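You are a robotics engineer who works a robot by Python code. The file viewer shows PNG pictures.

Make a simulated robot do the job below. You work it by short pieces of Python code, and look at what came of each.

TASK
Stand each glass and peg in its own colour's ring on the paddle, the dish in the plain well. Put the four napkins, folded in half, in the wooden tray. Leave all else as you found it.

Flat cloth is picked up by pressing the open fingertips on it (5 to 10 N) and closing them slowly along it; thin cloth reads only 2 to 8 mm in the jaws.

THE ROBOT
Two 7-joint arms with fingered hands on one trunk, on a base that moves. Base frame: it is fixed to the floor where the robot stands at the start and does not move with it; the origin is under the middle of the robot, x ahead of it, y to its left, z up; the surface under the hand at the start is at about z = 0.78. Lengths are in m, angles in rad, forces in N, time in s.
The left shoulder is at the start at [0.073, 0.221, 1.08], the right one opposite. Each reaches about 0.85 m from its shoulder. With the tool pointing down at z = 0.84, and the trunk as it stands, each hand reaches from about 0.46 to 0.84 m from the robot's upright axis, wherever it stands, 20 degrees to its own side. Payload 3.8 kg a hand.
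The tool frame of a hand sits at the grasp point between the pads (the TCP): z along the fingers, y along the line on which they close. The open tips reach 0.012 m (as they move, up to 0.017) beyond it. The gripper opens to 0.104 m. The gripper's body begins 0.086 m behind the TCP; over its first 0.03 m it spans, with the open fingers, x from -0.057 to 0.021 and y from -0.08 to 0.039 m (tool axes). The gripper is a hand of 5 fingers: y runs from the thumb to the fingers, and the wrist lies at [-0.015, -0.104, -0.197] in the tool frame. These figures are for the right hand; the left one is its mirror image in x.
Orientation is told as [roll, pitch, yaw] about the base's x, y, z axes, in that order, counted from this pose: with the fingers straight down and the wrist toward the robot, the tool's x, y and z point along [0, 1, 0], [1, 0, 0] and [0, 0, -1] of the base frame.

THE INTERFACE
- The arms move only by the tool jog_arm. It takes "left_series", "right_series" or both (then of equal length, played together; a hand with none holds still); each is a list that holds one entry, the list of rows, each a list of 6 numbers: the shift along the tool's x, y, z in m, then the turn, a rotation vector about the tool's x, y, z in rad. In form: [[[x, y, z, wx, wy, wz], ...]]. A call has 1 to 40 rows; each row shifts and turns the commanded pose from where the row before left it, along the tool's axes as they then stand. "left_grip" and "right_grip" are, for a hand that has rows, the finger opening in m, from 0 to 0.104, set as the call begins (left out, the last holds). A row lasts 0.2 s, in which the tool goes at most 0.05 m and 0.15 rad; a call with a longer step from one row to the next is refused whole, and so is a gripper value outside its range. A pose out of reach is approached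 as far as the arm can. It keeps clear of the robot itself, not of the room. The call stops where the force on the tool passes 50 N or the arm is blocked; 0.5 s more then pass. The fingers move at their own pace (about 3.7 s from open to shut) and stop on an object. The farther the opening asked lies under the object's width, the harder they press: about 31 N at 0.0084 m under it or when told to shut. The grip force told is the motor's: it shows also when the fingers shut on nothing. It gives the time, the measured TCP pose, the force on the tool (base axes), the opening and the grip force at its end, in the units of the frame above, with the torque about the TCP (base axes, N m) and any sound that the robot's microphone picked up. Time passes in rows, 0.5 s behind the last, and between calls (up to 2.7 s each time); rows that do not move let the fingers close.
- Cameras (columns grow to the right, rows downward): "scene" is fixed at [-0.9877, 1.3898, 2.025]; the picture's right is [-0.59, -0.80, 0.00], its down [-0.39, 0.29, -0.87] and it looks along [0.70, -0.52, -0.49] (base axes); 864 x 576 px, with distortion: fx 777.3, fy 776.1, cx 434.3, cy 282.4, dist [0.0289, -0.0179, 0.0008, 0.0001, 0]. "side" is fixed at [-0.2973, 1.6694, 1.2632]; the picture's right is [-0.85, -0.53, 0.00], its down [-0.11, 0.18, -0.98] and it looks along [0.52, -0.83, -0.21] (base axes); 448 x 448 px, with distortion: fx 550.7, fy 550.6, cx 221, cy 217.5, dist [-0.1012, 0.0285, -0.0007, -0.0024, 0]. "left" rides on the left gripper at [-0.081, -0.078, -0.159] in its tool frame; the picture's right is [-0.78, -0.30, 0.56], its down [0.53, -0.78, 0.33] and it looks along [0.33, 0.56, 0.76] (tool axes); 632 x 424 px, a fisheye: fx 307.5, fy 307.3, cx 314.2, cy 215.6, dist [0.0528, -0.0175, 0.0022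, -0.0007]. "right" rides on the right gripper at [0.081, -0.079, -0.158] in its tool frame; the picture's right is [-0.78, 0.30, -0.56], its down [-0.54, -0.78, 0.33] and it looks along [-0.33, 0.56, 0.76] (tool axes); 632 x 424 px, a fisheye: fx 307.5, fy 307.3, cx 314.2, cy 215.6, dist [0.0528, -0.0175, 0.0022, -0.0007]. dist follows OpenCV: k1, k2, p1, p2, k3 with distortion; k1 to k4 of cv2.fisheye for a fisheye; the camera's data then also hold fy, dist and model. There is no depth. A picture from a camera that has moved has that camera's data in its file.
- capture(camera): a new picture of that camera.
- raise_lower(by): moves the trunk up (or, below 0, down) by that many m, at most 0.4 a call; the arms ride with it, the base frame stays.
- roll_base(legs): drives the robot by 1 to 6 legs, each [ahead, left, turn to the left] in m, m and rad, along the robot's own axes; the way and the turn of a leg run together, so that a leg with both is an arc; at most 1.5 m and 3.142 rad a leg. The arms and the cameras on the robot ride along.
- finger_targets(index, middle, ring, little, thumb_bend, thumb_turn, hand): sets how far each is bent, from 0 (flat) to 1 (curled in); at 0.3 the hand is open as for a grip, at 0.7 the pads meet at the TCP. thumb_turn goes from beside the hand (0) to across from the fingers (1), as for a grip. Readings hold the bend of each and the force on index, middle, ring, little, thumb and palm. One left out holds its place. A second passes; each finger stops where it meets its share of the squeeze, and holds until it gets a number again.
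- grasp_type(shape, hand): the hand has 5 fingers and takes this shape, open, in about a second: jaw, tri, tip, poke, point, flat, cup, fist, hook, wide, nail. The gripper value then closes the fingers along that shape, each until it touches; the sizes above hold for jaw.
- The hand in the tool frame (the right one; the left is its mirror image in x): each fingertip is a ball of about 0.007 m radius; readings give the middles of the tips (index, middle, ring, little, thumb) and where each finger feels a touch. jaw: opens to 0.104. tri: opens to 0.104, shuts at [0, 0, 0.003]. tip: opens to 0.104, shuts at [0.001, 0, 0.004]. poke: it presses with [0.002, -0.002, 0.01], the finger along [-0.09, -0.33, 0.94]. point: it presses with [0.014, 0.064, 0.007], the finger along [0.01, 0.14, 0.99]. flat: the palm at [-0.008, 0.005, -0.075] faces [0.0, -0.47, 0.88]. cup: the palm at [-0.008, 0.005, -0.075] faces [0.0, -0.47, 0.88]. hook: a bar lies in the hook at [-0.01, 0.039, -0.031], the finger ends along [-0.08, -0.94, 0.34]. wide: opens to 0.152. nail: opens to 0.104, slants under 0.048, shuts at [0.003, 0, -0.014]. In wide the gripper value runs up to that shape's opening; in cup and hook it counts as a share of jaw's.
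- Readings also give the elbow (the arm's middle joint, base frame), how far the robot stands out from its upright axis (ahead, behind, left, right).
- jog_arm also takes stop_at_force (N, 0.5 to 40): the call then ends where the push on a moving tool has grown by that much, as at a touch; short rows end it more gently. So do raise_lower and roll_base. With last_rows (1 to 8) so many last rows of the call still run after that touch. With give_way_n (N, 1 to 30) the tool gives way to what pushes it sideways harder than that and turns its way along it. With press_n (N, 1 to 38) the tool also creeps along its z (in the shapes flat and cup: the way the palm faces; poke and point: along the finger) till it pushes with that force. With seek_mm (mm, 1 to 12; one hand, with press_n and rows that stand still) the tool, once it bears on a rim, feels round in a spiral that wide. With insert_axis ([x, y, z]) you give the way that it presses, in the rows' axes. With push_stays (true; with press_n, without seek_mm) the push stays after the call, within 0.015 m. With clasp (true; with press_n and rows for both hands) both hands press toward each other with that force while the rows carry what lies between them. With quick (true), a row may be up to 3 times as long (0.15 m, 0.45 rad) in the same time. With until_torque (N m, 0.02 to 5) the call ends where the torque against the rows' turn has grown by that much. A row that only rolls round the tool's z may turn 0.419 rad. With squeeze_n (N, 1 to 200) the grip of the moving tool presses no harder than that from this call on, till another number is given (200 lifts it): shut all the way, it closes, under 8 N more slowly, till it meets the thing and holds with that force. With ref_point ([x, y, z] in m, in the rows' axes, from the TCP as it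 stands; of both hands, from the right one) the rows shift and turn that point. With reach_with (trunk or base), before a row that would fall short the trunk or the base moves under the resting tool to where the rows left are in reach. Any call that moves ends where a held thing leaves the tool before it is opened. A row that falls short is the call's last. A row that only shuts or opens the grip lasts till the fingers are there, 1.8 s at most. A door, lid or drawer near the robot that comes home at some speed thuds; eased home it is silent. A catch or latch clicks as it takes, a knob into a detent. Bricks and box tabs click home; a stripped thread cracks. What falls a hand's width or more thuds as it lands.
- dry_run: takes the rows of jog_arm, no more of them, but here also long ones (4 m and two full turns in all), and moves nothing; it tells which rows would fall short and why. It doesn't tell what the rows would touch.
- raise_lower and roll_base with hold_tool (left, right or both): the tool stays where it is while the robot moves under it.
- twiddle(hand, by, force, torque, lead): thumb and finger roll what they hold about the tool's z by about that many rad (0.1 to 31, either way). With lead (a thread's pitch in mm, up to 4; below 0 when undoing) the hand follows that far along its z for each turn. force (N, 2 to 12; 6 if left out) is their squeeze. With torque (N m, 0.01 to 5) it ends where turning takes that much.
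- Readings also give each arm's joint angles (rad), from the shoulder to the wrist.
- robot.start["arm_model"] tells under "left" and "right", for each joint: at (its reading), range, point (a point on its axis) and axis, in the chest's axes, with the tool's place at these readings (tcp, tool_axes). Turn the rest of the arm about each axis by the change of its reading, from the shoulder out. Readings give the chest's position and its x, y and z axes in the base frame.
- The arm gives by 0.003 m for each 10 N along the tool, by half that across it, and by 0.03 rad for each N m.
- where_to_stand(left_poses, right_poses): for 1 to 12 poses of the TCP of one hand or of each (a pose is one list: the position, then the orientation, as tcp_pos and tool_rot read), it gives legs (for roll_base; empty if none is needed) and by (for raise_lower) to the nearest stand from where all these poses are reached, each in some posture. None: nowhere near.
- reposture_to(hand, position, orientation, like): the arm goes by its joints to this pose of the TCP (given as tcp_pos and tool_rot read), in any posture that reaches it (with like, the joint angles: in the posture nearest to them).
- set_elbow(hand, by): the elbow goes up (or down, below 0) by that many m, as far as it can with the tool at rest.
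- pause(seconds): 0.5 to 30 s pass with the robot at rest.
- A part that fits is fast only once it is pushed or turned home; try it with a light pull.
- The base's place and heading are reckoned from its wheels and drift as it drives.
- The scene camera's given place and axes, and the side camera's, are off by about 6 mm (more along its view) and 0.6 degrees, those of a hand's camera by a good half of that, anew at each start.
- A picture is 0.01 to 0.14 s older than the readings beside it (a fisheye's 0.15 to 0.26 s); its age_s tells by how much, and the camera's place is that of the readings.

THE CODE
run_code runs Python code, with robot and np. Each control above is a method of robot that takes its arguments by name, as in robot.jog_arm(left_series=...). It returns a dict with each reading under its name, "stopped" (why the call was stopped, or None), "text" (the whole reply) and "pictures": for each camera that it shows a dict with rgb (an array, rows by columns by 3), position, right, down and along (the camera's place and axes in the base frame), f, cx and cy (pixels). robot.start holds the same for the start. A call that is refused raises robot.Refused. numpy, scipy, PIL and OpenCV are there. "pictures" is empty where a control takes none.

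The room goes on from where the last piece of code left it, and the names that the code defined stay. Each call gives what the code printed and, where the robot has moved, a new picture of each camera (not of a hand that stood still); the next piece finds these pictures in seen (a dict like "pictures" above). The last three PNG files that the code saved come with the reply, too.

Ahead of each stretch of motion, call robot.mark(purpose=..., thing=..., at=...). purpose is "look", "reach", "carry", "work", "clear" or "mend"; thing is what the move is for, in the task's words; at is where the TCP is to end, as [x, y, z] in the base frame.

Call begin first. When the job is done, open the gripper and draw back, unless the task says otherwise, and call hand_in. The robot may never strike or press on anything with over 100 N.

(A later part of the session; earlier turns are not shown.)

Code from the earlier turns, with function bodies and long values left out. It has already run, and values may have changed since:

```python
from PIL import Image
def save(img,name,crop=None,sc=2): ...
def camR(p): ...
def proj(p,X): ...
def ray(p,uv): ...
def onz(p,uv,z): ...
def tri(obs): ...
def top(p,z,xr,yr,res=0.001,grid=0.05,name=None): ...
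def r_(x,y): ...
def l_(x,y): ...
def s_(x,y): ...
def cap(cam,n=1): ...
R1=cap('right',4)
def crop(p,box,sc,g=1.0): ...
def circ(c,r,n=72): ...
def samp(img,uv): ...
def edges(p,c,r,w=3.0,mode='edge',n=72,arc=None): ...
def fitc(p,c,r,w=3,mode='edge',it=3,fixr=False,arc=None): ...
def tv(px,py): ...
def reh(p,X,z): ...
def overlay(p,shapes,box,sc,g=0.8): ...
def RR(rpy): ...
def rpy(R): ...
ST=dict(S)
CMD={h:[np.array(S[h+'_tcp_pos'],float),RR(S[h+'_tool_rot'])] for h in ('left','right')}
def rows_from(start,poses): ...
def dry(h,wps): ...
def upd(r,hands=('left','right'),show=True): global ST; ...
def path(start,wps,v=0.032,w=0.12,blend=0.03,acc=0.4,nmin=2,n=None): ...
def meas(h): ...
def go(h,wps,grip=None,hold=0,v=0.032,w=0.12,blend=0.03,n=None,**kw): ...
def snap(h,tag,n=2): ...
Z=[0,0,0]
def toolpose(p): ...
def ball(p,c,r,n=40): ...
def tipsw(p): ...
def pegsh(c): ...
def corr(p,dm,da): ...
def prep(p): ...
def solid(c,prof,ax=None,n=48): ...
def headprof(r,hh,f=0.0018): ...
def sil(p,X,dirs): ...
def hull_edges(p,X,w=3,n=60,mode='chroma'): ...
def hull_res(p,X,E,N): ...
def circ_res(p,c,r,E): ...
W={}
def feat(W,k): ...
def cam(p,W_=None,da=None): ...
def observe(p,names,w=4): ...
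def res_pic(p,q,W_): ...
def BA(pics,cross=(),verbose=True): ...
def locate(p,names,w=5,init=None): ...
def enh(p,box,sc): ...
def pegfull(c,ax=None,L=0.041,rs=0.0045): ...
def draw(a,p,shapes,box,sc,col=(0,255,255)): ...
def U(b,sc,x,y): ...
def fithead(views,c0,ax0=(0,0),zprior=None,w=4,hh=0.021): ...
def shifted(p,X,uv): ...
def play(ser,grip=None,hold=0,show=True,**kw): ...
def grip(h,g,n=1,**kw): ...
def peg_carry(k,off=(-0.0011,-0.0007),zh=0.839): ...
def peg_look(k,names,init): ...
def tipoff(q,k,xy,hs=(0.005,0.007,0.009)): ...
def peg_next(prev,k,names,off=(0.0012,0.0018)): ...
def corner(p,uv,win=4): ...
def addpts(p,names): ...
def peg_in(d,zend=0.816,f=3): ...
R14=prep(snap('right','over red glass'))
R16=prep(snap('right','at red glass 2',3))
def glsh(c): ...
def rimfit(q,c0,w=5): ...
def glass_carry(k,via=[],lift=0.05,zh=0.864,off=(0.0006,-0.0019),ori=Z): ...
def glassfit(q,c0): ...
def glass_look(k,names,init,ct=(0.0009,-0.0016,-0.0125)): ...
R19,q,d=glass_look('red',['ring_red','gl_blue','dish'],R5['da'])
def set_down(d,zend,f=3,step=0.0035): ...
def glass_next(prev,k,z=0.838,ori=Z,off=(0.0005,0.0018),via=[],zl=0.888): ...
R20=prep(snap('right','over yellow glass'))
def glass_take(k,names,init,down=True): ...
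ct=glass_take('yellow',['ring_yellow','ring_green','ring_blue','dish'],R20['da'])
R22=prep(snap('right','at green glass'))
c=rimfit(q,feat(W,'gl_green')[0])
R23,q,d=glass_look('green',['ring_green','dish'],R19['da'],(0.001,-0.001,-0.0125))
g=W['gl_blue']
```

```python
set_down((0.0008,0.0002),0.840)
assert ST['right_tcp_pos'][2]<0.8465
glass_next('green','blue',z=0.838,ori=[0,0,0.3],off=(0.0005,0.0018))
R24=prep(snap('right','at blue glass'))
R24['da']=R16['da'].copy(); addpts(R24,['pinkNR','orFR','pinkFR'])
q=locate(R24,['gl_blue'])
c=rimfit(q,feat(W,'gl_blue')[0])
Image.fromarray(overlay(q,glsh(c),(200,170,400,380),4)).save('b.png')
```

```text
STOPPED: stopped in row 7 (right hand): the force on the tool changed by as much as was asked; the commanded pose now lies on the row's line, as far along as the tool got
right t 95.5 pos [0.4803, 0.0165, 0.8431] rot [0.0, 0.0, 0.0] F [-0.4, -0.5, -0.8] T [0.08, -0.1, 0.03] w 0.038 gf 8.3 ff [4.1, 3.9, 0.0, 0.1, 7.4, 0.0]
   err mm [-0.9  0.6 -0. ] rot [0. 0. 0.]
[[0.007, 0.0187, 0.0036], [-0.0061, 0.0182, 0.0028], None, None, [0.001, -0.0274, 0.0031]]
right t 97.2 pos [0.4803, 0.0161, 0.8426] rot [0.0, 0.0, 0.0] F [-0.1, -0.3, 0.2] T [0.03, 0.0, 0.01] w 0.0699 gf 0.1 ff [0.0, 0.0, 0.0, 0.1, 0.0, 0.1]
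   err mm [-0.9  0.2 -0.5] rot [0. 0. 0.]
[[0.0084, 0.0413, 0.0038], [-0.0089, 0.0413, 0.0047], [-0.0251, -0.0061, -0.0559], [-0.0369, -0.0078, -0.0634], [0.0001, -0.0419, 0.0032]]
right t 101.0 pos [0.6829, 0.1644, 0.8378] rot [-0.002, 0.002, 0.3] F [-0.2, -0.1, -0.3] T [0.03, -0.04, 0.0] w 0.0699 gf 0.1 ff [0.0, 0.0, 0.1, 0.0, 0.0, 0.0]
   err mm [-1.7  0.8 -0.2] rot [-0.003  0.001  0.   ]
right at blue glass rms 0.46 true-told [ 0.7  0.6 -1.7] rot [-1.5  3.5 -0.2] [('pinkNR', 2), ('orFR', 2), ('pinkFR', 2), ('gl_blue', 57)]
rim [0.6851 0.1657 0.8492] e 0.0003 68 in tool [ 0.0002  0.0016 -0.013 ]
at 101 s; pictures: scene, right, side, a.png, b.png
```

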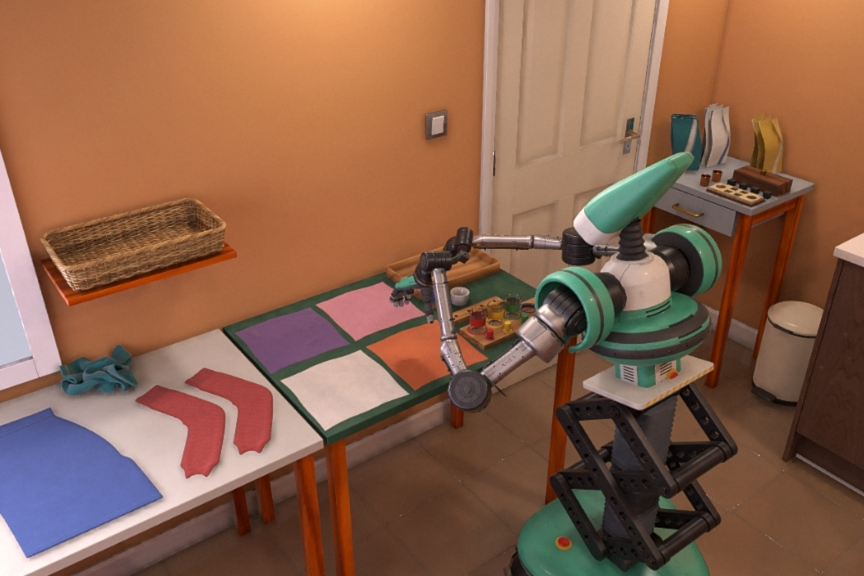

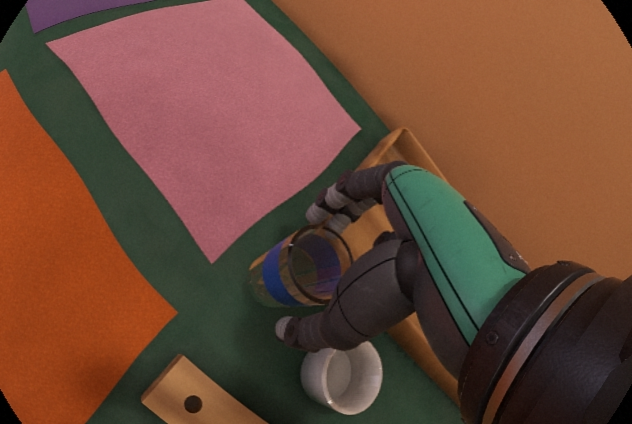

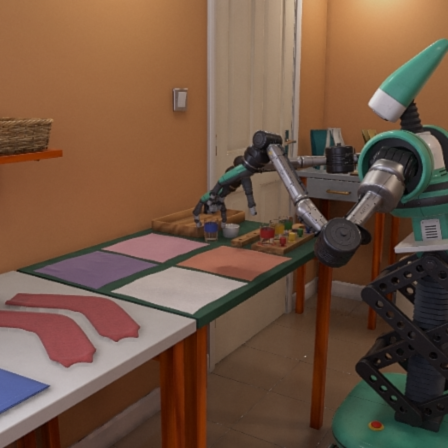

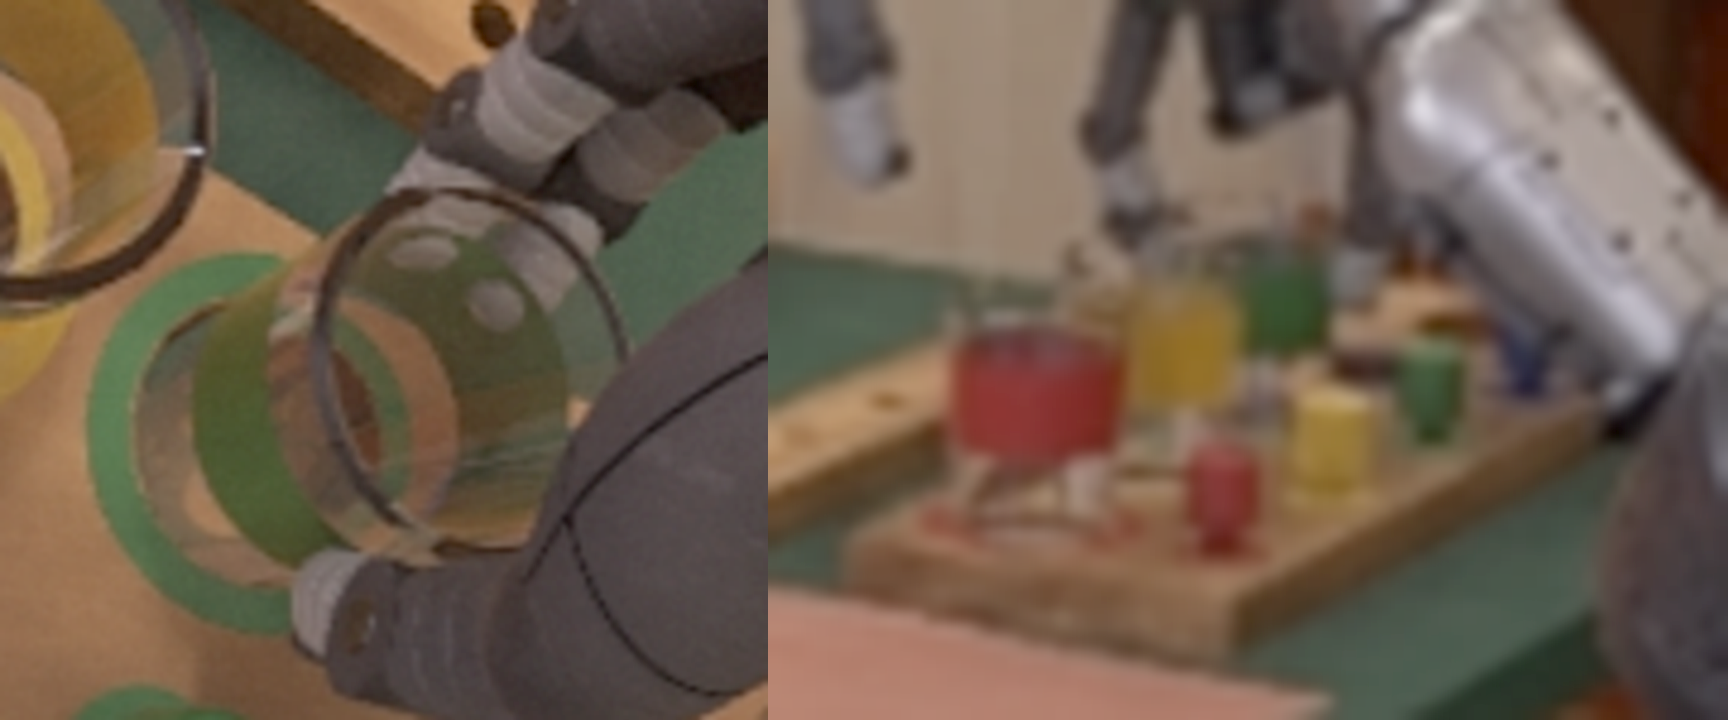

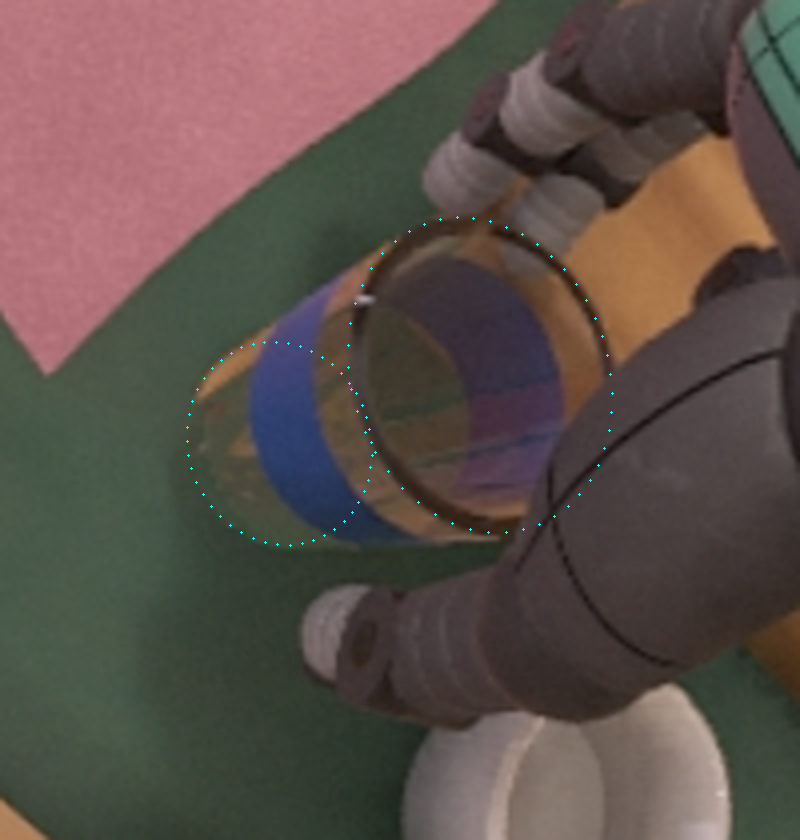

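```python
CMD['right'][0]+=np.array([-0.001,0.0006,0])
play({'right':[(CMD['right'][0]+[0.002,0.0,0],CMD['right'][1])]},grip=0.0,hold=7,squeeze_n=8); print(ST['right_touch'])
assert ST['right_grip_force']>3 and ST['right_grip_width']>0.03
glass_carry('blue',via=[(0.555,-0.04)],lift=0.056,off=(0.0002,-0.0016))
R25,q,d=glass_look('blue',['ring_blue','dish'],R19['da'],(0.001,-0.001,-0.0125))
```

```text
right t 103.1 pos [0.6853, 0.164, 0.8373] rot [-0.002, 0.002, 0.3] F [-0.3, -0.3, -0.5] T [0.06, -0.06, 0.02] w 0.0389 gf 5.7 ff [3.6, 3.8, 0.0, 0.1, 7.6, 0.0]
   err mm [-0.3 -0.2 -0.7] rot [-0.003  0.001  0.   ]
[[0.0092, 0.0199, 0.004], [-0.0068, 0.0165, 0.0029], None, None, [0.0004, -0.0267, 0.0025]]
right t 107.2 pos [0.4821, -0.0526, 0.8631] rot [-0.002, 0.0, 0.005] F [-0.3, -0.2, -0.7] T [0.03, -0.04, 0.01] w 0.0368 gf 7.7 ff [4.2, 3.9, 0.0, 0.0, 8.2, 0.0]
   err mm [ 0.8 -0.6 -0.9] rot [-0.002 -0.     0.005]
[[0.0082, 0.0187, 0.004], [-0.0072, 0.0175, 0.0037], None, None, [-0.0001, -0.027, 0.003]]
right over blue well rms 0.34 true-told [0.  1.  0.2] rot [-3.3  1.7 -2. ] [('ring_blue', 56), ('dish', 68)]
rim [ 0.4814 -0.0503  0.8758] e 0.0003 69 in tool [ 0.0013 -0.0007 -0.0125]
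rim-well mm [ 0.3876  0.1782 80.4285]
at 107 s; pictures: scene, right, side, a.png
```

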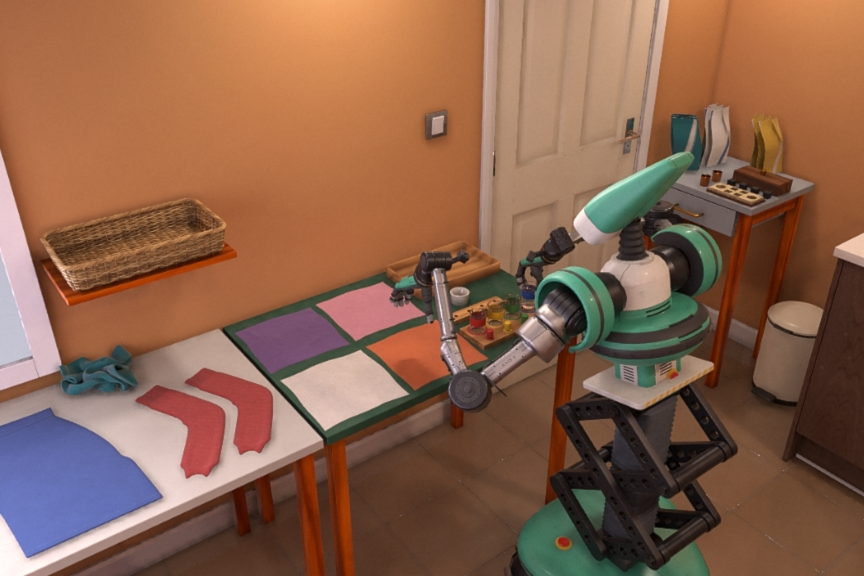

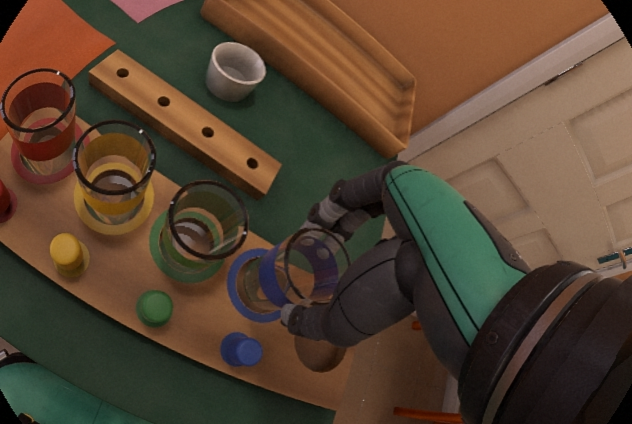

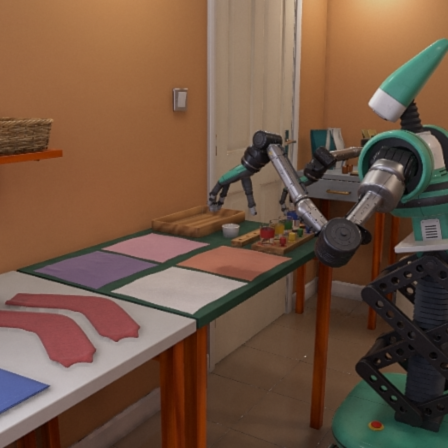

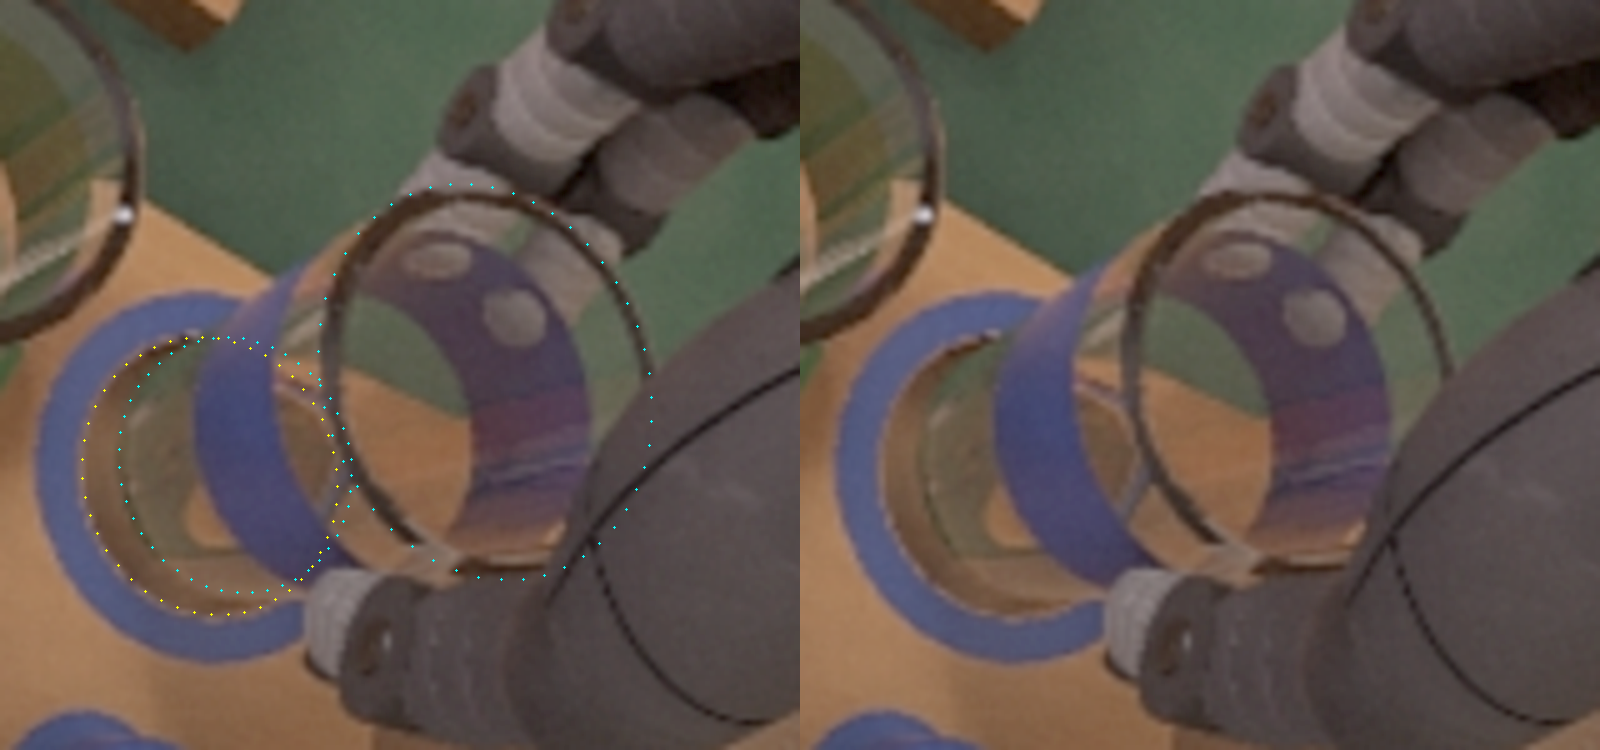

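```python
set_down((-0.0003,0.0),0.840)
assert ST['right_tcp_pos'][2]<0.8465
p0=CMD['right'][0].copy()
robot.mark(purpose='clear',thing='blue glass',at=[p0[0],p0[1],0.888])
grip('right',0.08); assert ST['right_grip_width']>0.07
CMD['right'][0]+=np.array([0.0006,-0.0005,0]); p0=CMD['right'][0].copy()
tg=np.r_[W['dish']-[0.0005,0.0018],0.806]
robot.mark(purpose='reach',thing='dish',at=list(tg))
r=go('right',[([p0[0],p0[1],0.888],Z),([0.58,0.018,0.888],[0,0,0.06]),([tg[0],tg[1],0.86],[0,0,0.1]),(tg,[0,0,0.1])],v=0.026,blend=0.016,hold=2)
R26=prep(snap('right','at dish'))
R26['da']=R16['da'].copy(); addpts(R26,['pinkNR','orFR','pinkFR'])
q=locate(R26,['dish'])
def dishfit(q,c0,w=5):
    c,r_g,e,n=fitc(q,c0,0.0283,w,'bright',fixr=True); c,r_g,e,n=fitc(q,c,0.0283,2,'bright',fixr=True); T=q['T']
    print('rim',c,'e %.4f'%e,n,'in tool',T[1].T@(c-T[0])); return c
def dsh(c): return [circ(c,0.030,48),circ(c-[0,0,0.035],0.025,48)]
c=dishfit(q,feat(W,'dish')[0])
Image.fromarray(overlay(q,dsh(c),(200,170,400,380),4)).save('b.png')
```

```text
STOPPED: stopped in row 7 (right hand): the force on the tool changed by as much as was asked; the commanded pose now lies on the row's line, as far along as the tool got
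right t 109.4 pos [0.4821, -0.0522, 0.8431] rot [-0.002, 0.0, 0.007] F [0.2, 0.1, -0.4] T [-0.03, 0.02, -0.01] w 0.0371 gf 8.2 ff [4.4, 4.0, 0.0, 0.0, 8.4, 0.0]
   err mm [ 1.1 -0.2 -0. ] rot [-0.002 -0.     0.007]
[[0.0084, 0.0187, 0.0038], [-0.0065, 0.0169, 0.0032], None, None, [0.0002, -0.0272, 0.0025]]
right t 111.1 pos [0.4814, -0.0529, 0.8428] rot [-0.002, 0.0, 0.007] F [0.8, 0.9, -0.1] T [-0.11, 0.1, -0.05] w 0.0815 gf 0.1 ff [0.0, 0.0, 0.0, 0.0, 0.0, 0.1]
   err mm [ 0.4 -0.9 -0.3] rot [-0.002 -0.     0.007]
right t 114.8 pos [0.6594, 0.0768, 0.8053] rot [0.002, -0.003, 0.1] F [0.3, 0.4, -0.3] T [-0.04, 0.01, -0.02] w 0.0815 gf 0.1 ff [0.0, 0.0, 0.0, 0.1, 0.0, 0.0]
   err mm [-0.3  0.8 -0.7] rot [ 0.002 -0.003  0.   ]
right at dish rms 0.52 true-told [ 0.3  0.4 -1.4] rot [-1.   2.7 -2.1] [('pinkNR', 2), ('orFR', 2), ('pinkFR', 2), ('dish', 49)]
rim [0.6605 0.078  0.8132] e 0.0003 60 in tool [ 0.0007  0.0008 -0.0093]
at 115 s; pictures: scene, right, side, a.png, b.png
```

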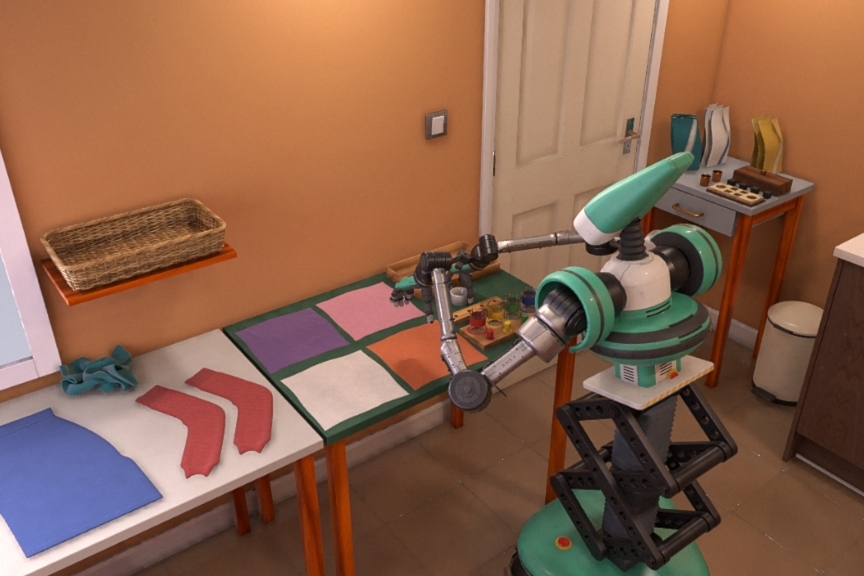

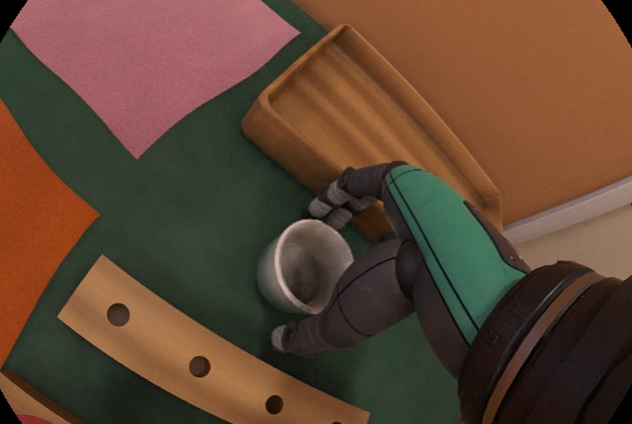

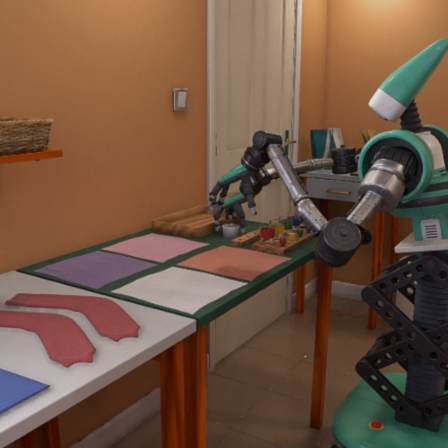

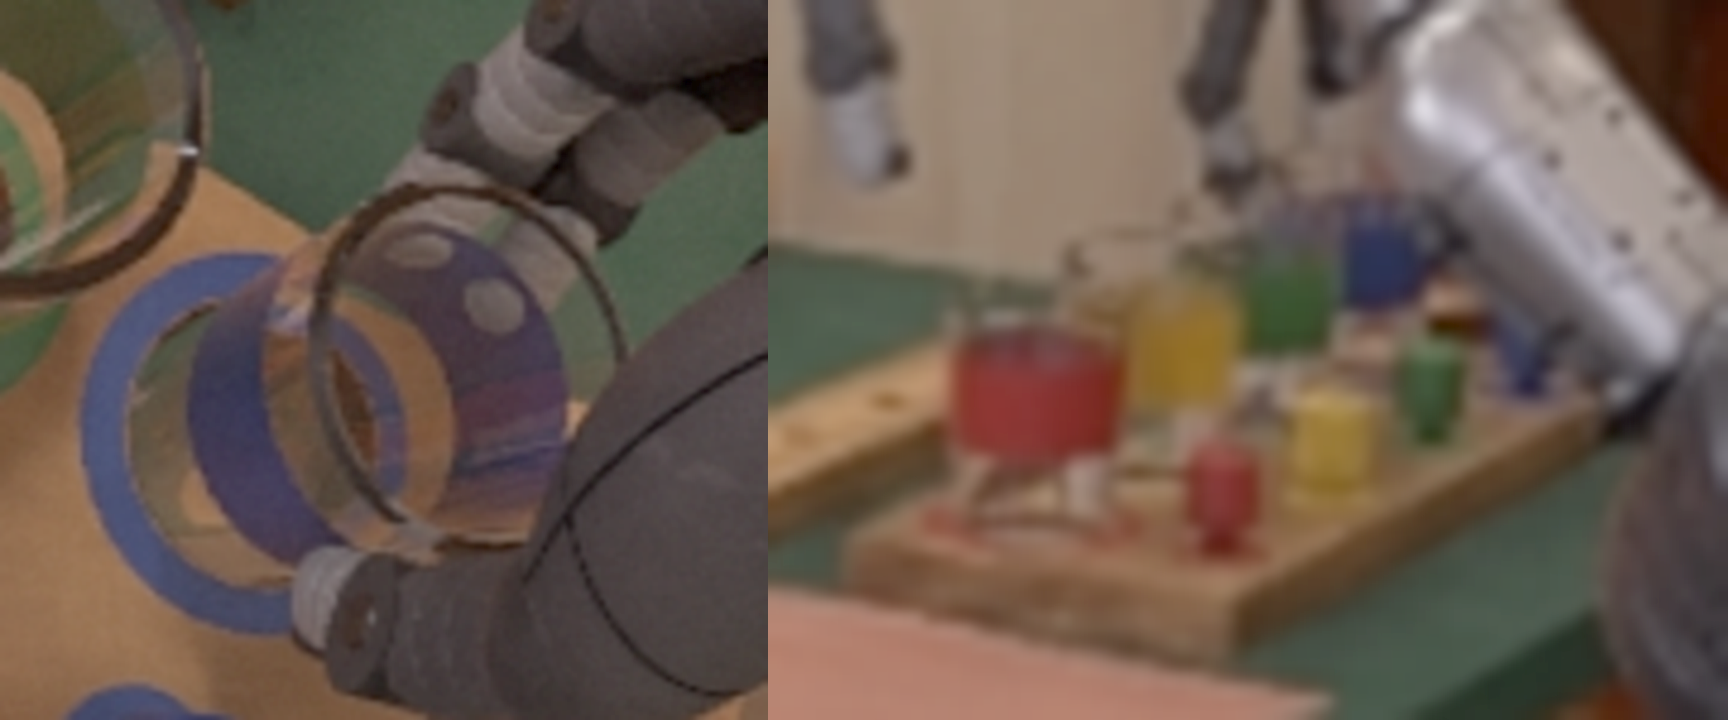

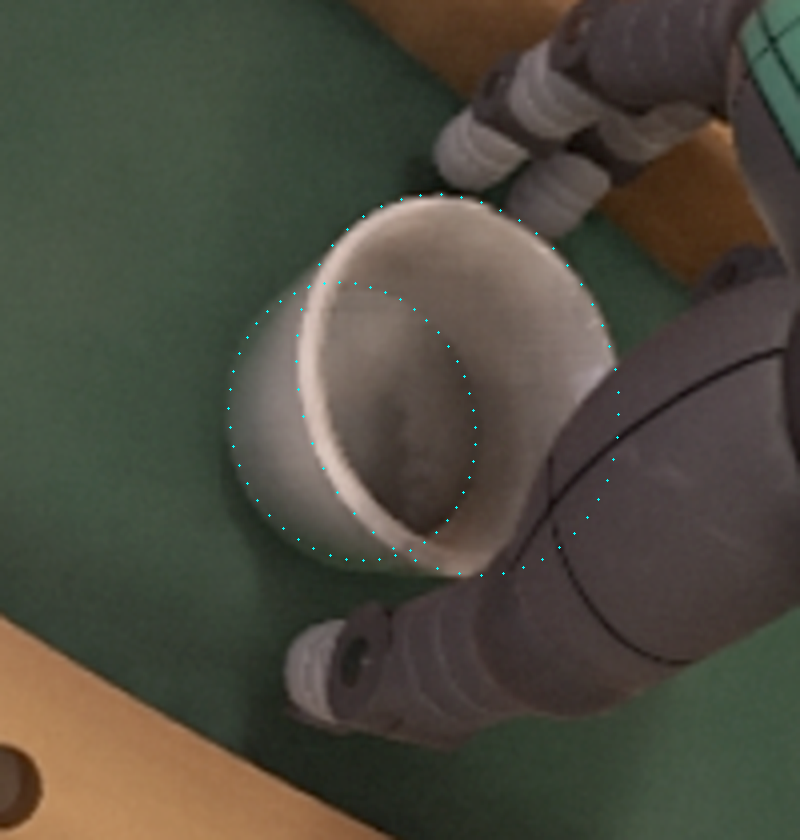

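```python
play({'right':[(CMD['right'][0]+[0.0012,0.0,0],CMD['right'][1])]},grip=0.0,hold=7,squeeze_n=8); print(ST['right_touch'])
assert ST['right_grip_force']>3 and ST['right_grip_width']>0.04
t=W['plain']+[0.0004,-0.0018]; p0=CMD['right'][0].copy()
robot.mark(purpose='carry',thing='dish',at=[t[0],t[1],0.812])
r=go('right',[(p0+[0,0,0.045],CMD['right'][1]),([0.57,-0.118,0.851],Z),([t[0],t[1],0.851],Z),([t[0],t[1],0.831],Z)],v=0.026,blend=0.02,hold=2)
print(ST['right_touch'])
R27=prep(snap('right','over plain well',2)); q=locate(R27,['plain'],init=R25['da']);T=q['T']
c=dishfit(q,T[0]+T[1]@np.array([0.001,-0.001,-0.0093])); hc=feat(W,'plain')[0];print('rim-well',(c-hc)*1000)
b=(220,190,380,340);a=crop(q,b,5,0.7)
Image.fromarray(np.hstack([draw(draw(a,q,dsh(c),b,5),q,[circ(hc,0.0288,48)],b,5,(255,255,0)),a])).save('a.png')
```

```text
right t 116.9 pos [0.6605, 0.0763, 0.8054] rot [0.002, -0.003, 0.1] F [0.2, 0.4, -0.2] T [-0.05, 0.02, -0.03] w 0.0487 gf 8.0 ff [4.0, 3.3, 0.1, 0.0, 7.4, 0.1]
   err mm [-0.4  0.3 -0.6] rot [ 0.002 -0.003  0.   ]
[[0.0081, 0.0228, 0.0031], [-0.0073, 0.0224, 0.0034], None, None, [-0.0004, -0.0325, 0.0032]]
right t 120.8 pos [0.4618, -0.1231, 0.8304] rot [0.0, -0.002, 0.009] F [0.0, -0.1, -0.6] T [0.01, 0.0, 0.0] w 0.0481 gf 7.8 ff [3.9, 3.7, 0.1, 0.0, 7.7, 0.0]
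   err mm [-0.5  0.4 -0.6] rot [ 0.    -0.002  0.009]
[[0.0065, 0.0231, 0.0048], [-0.0081, 0.0225, 0.0033], None, None, [-0.0003, -0.0332, 0.0023]]
right over plain well rms 0.52 true-told [-1.2  1.7  4.7] rot [-4.   1.8 -1.1] [('plain', 56)]
rim [ 0.4591 -0.1207  0.8444] e 0.0003 57 in tool [ 0.0007 -0.0015 -0.0093]
rim-well [-2.757   1.0595 48.962 ]
at 121 s; pictures: scene, right, side, a.png
```

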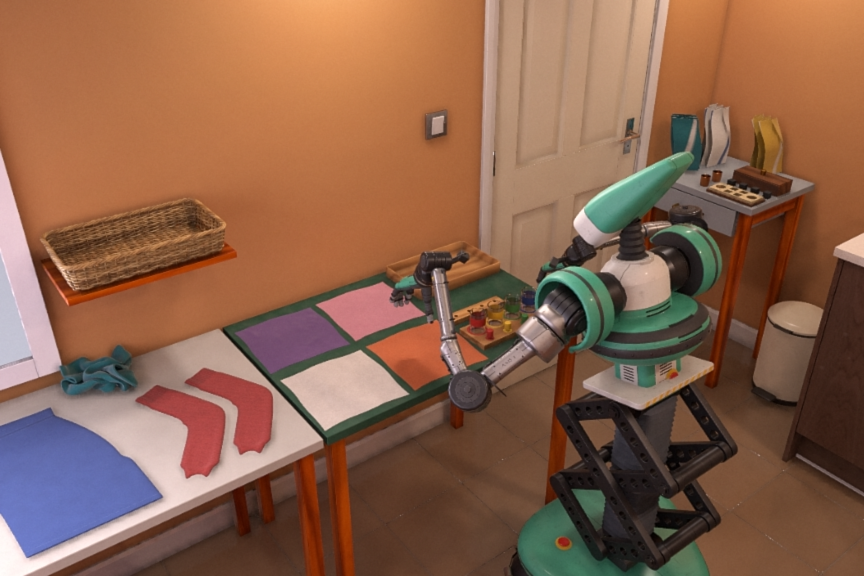

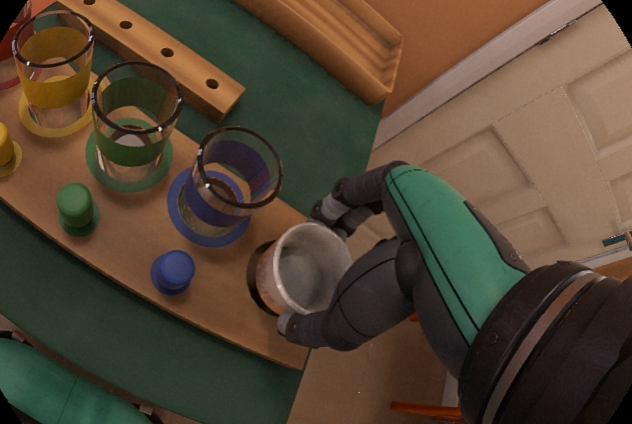

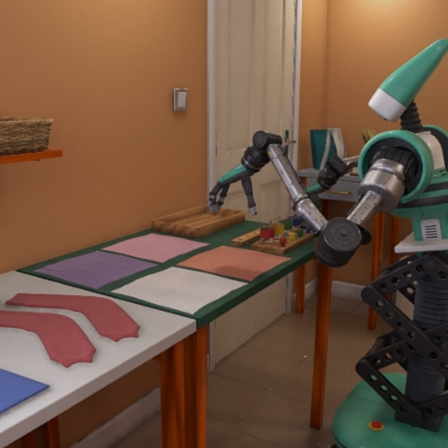

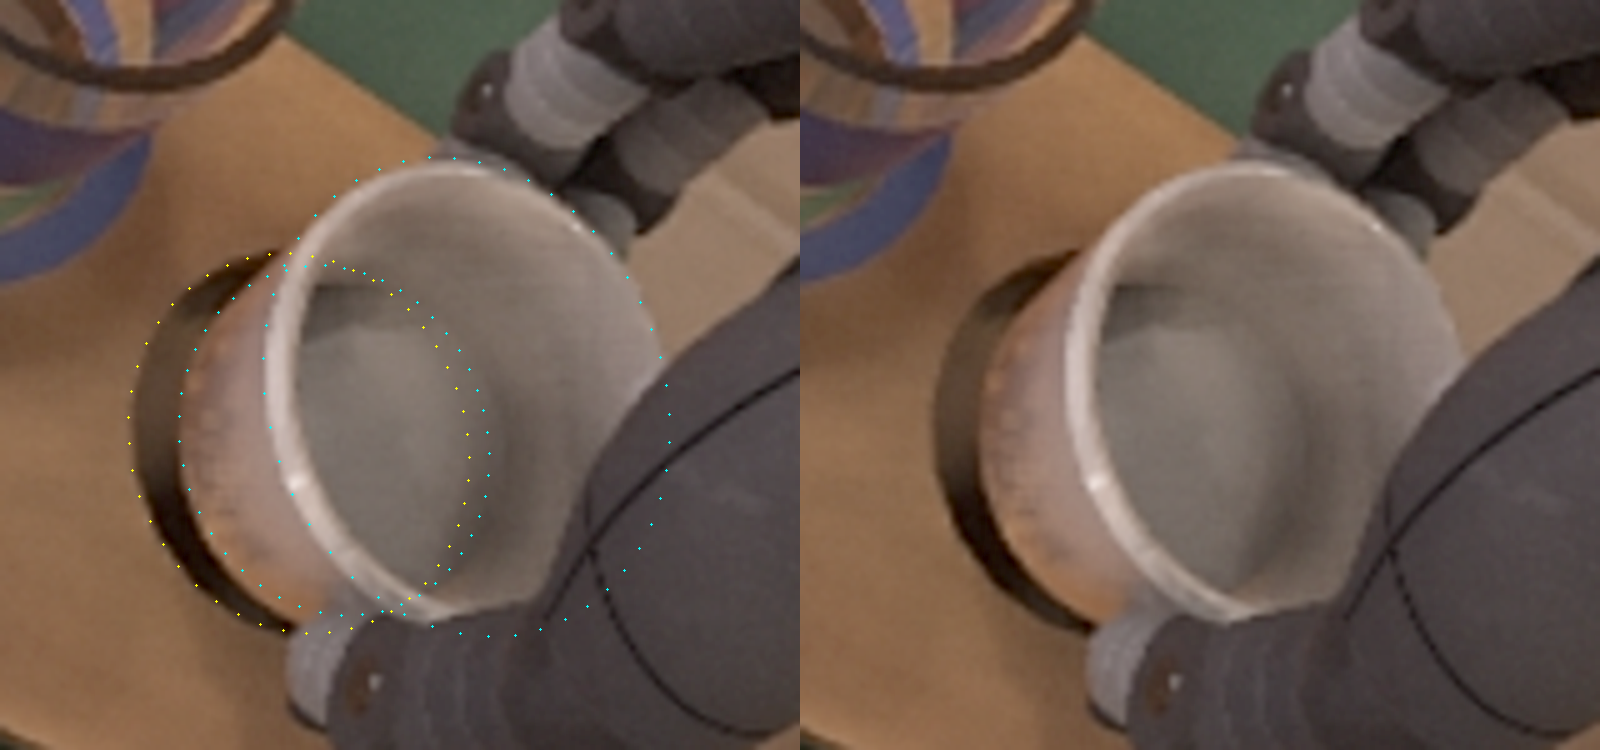

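```python
R28=prep(snap('right','over plain well',3)); q=locate(R28,['ring_blue','ring_green','sm_blue','sm_green'],init=R25['da'],w=4);T=q['T']
pw=fitc(q,feat(W,'plain')[0],0.0286,4,'edge',fixr=True,arc=(np.pi*0.7,1.3));print('well',pw,W['plain'])
c=dishfit(q,T[0]+T[1]@np.array([0.001,-0.001,-0.0093]));print('rim-well',(c-pw[0])*1000)
a=crop(q,b,5,0.7)
Image.fromarray(np.hstack([draw(draw(a,q,dsh(c),b,5),q,[circ(pw[0],0.0286,48)],b,5,(255,255,0)),a])).save('a.png')
```

```text
right over plain well rms 1.41 true-told [ 0.5  0.5 -1.2] rot [-2.   1.7 -3.5] [('ring_blue', 53), ('ring_green', 57), ('sm_blue', 41), ('sm_green', 62)]
well (array([ 0.4616, -0.1215,  0.7954]), 0.0286, np.float64(0.00013380159029011823), 30) [ 0.4619 -0.1217]
rim [ 0.4608 -0.1218  0.8385] e 0.0003 56 in tool [ 0.0008 -0.0015 -0.0093]
rim-well [-0.7679 -0.3541 43.1148]
at 121 s; pictures: a.png
```

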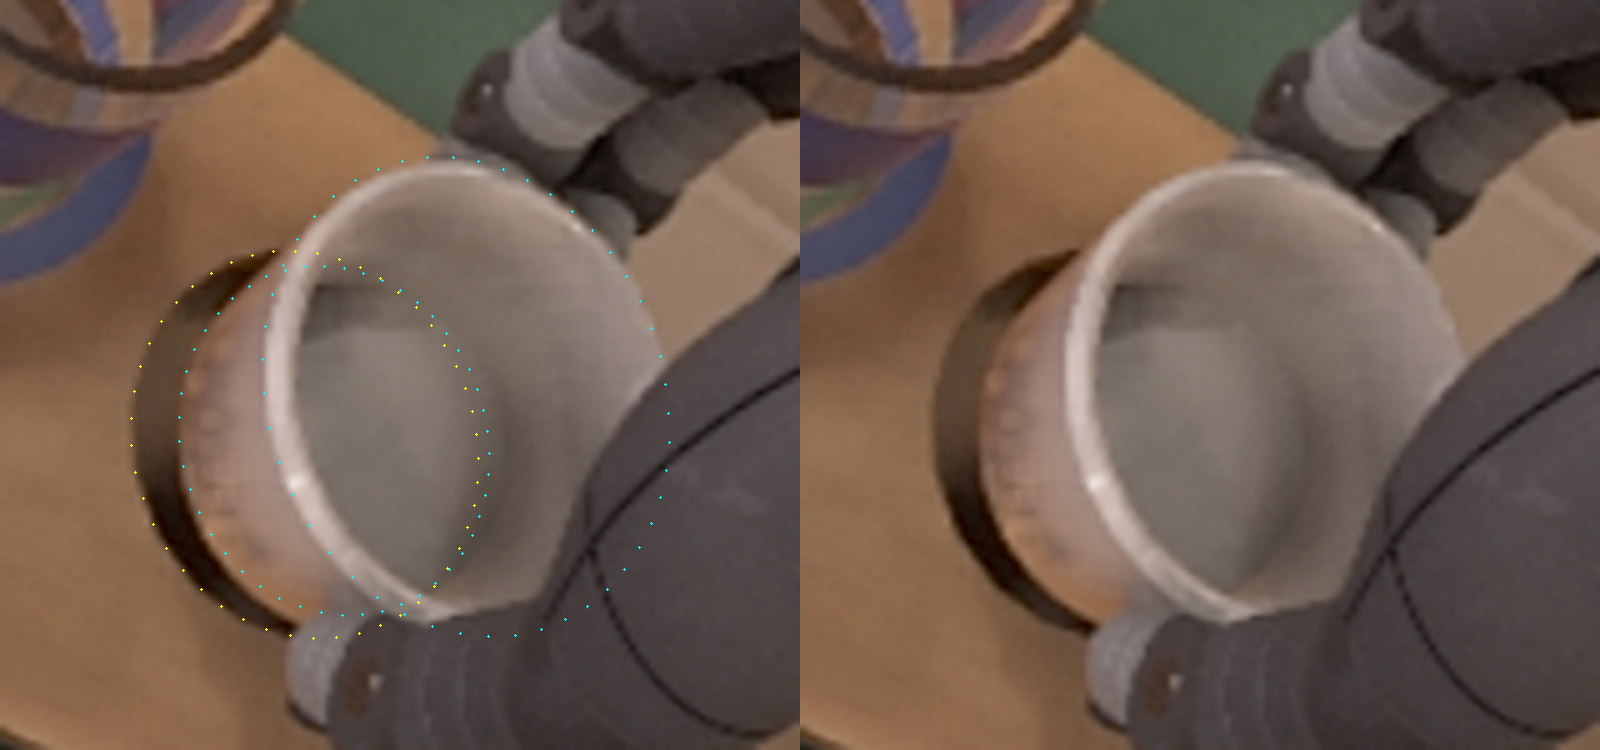

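```python
set_down((0.0009,0.0003),0.807)
# reach survey for the napkins (nothing moves)
def wts(L,R_):
    r=robot.where_to_stand(**({'left_poses':L} if L else {}),**({'right_poses':R_} if R_ else {})); return r['text']
p=R14;q14=cam(R14)
top(q14,0.815,(0.68,1.0),(-0.22,0.25),0.0004,name='b.png')
top(cam(R1),0.815,(0.68,1.0),(-0.22,0.25),0.0004,name='c.png');
```

```text
STOPPED: stopped in row 7 (right hand): the force on the tool changed by as much as was asked; the commanded pose now lies on the row's line, as far along as the tool got
right t 122.8 pos [0.4639, -0.1228, 0.8121] rot [0.0, -0.002, 0.009] F [0.3, 0.3, -0.6] T [-0.04, 0.04, -0.02] w 0.0484 gf 8.0 ff [4.0, 3.0, 0.1, 0.1, 7.2, 0.0]
   err mm [ 0.7  0.4 -0. ] rot [ 0.    -0.002  0.009]
[[0.0082, 0.0222, 0.0033], [-0.0079, 0.0225, 0.0029], None, None, [0.0004, -0.0327, 0.0035]]
at 123 s; pictures: scene, right, side, a.png, b.png, c.png
```

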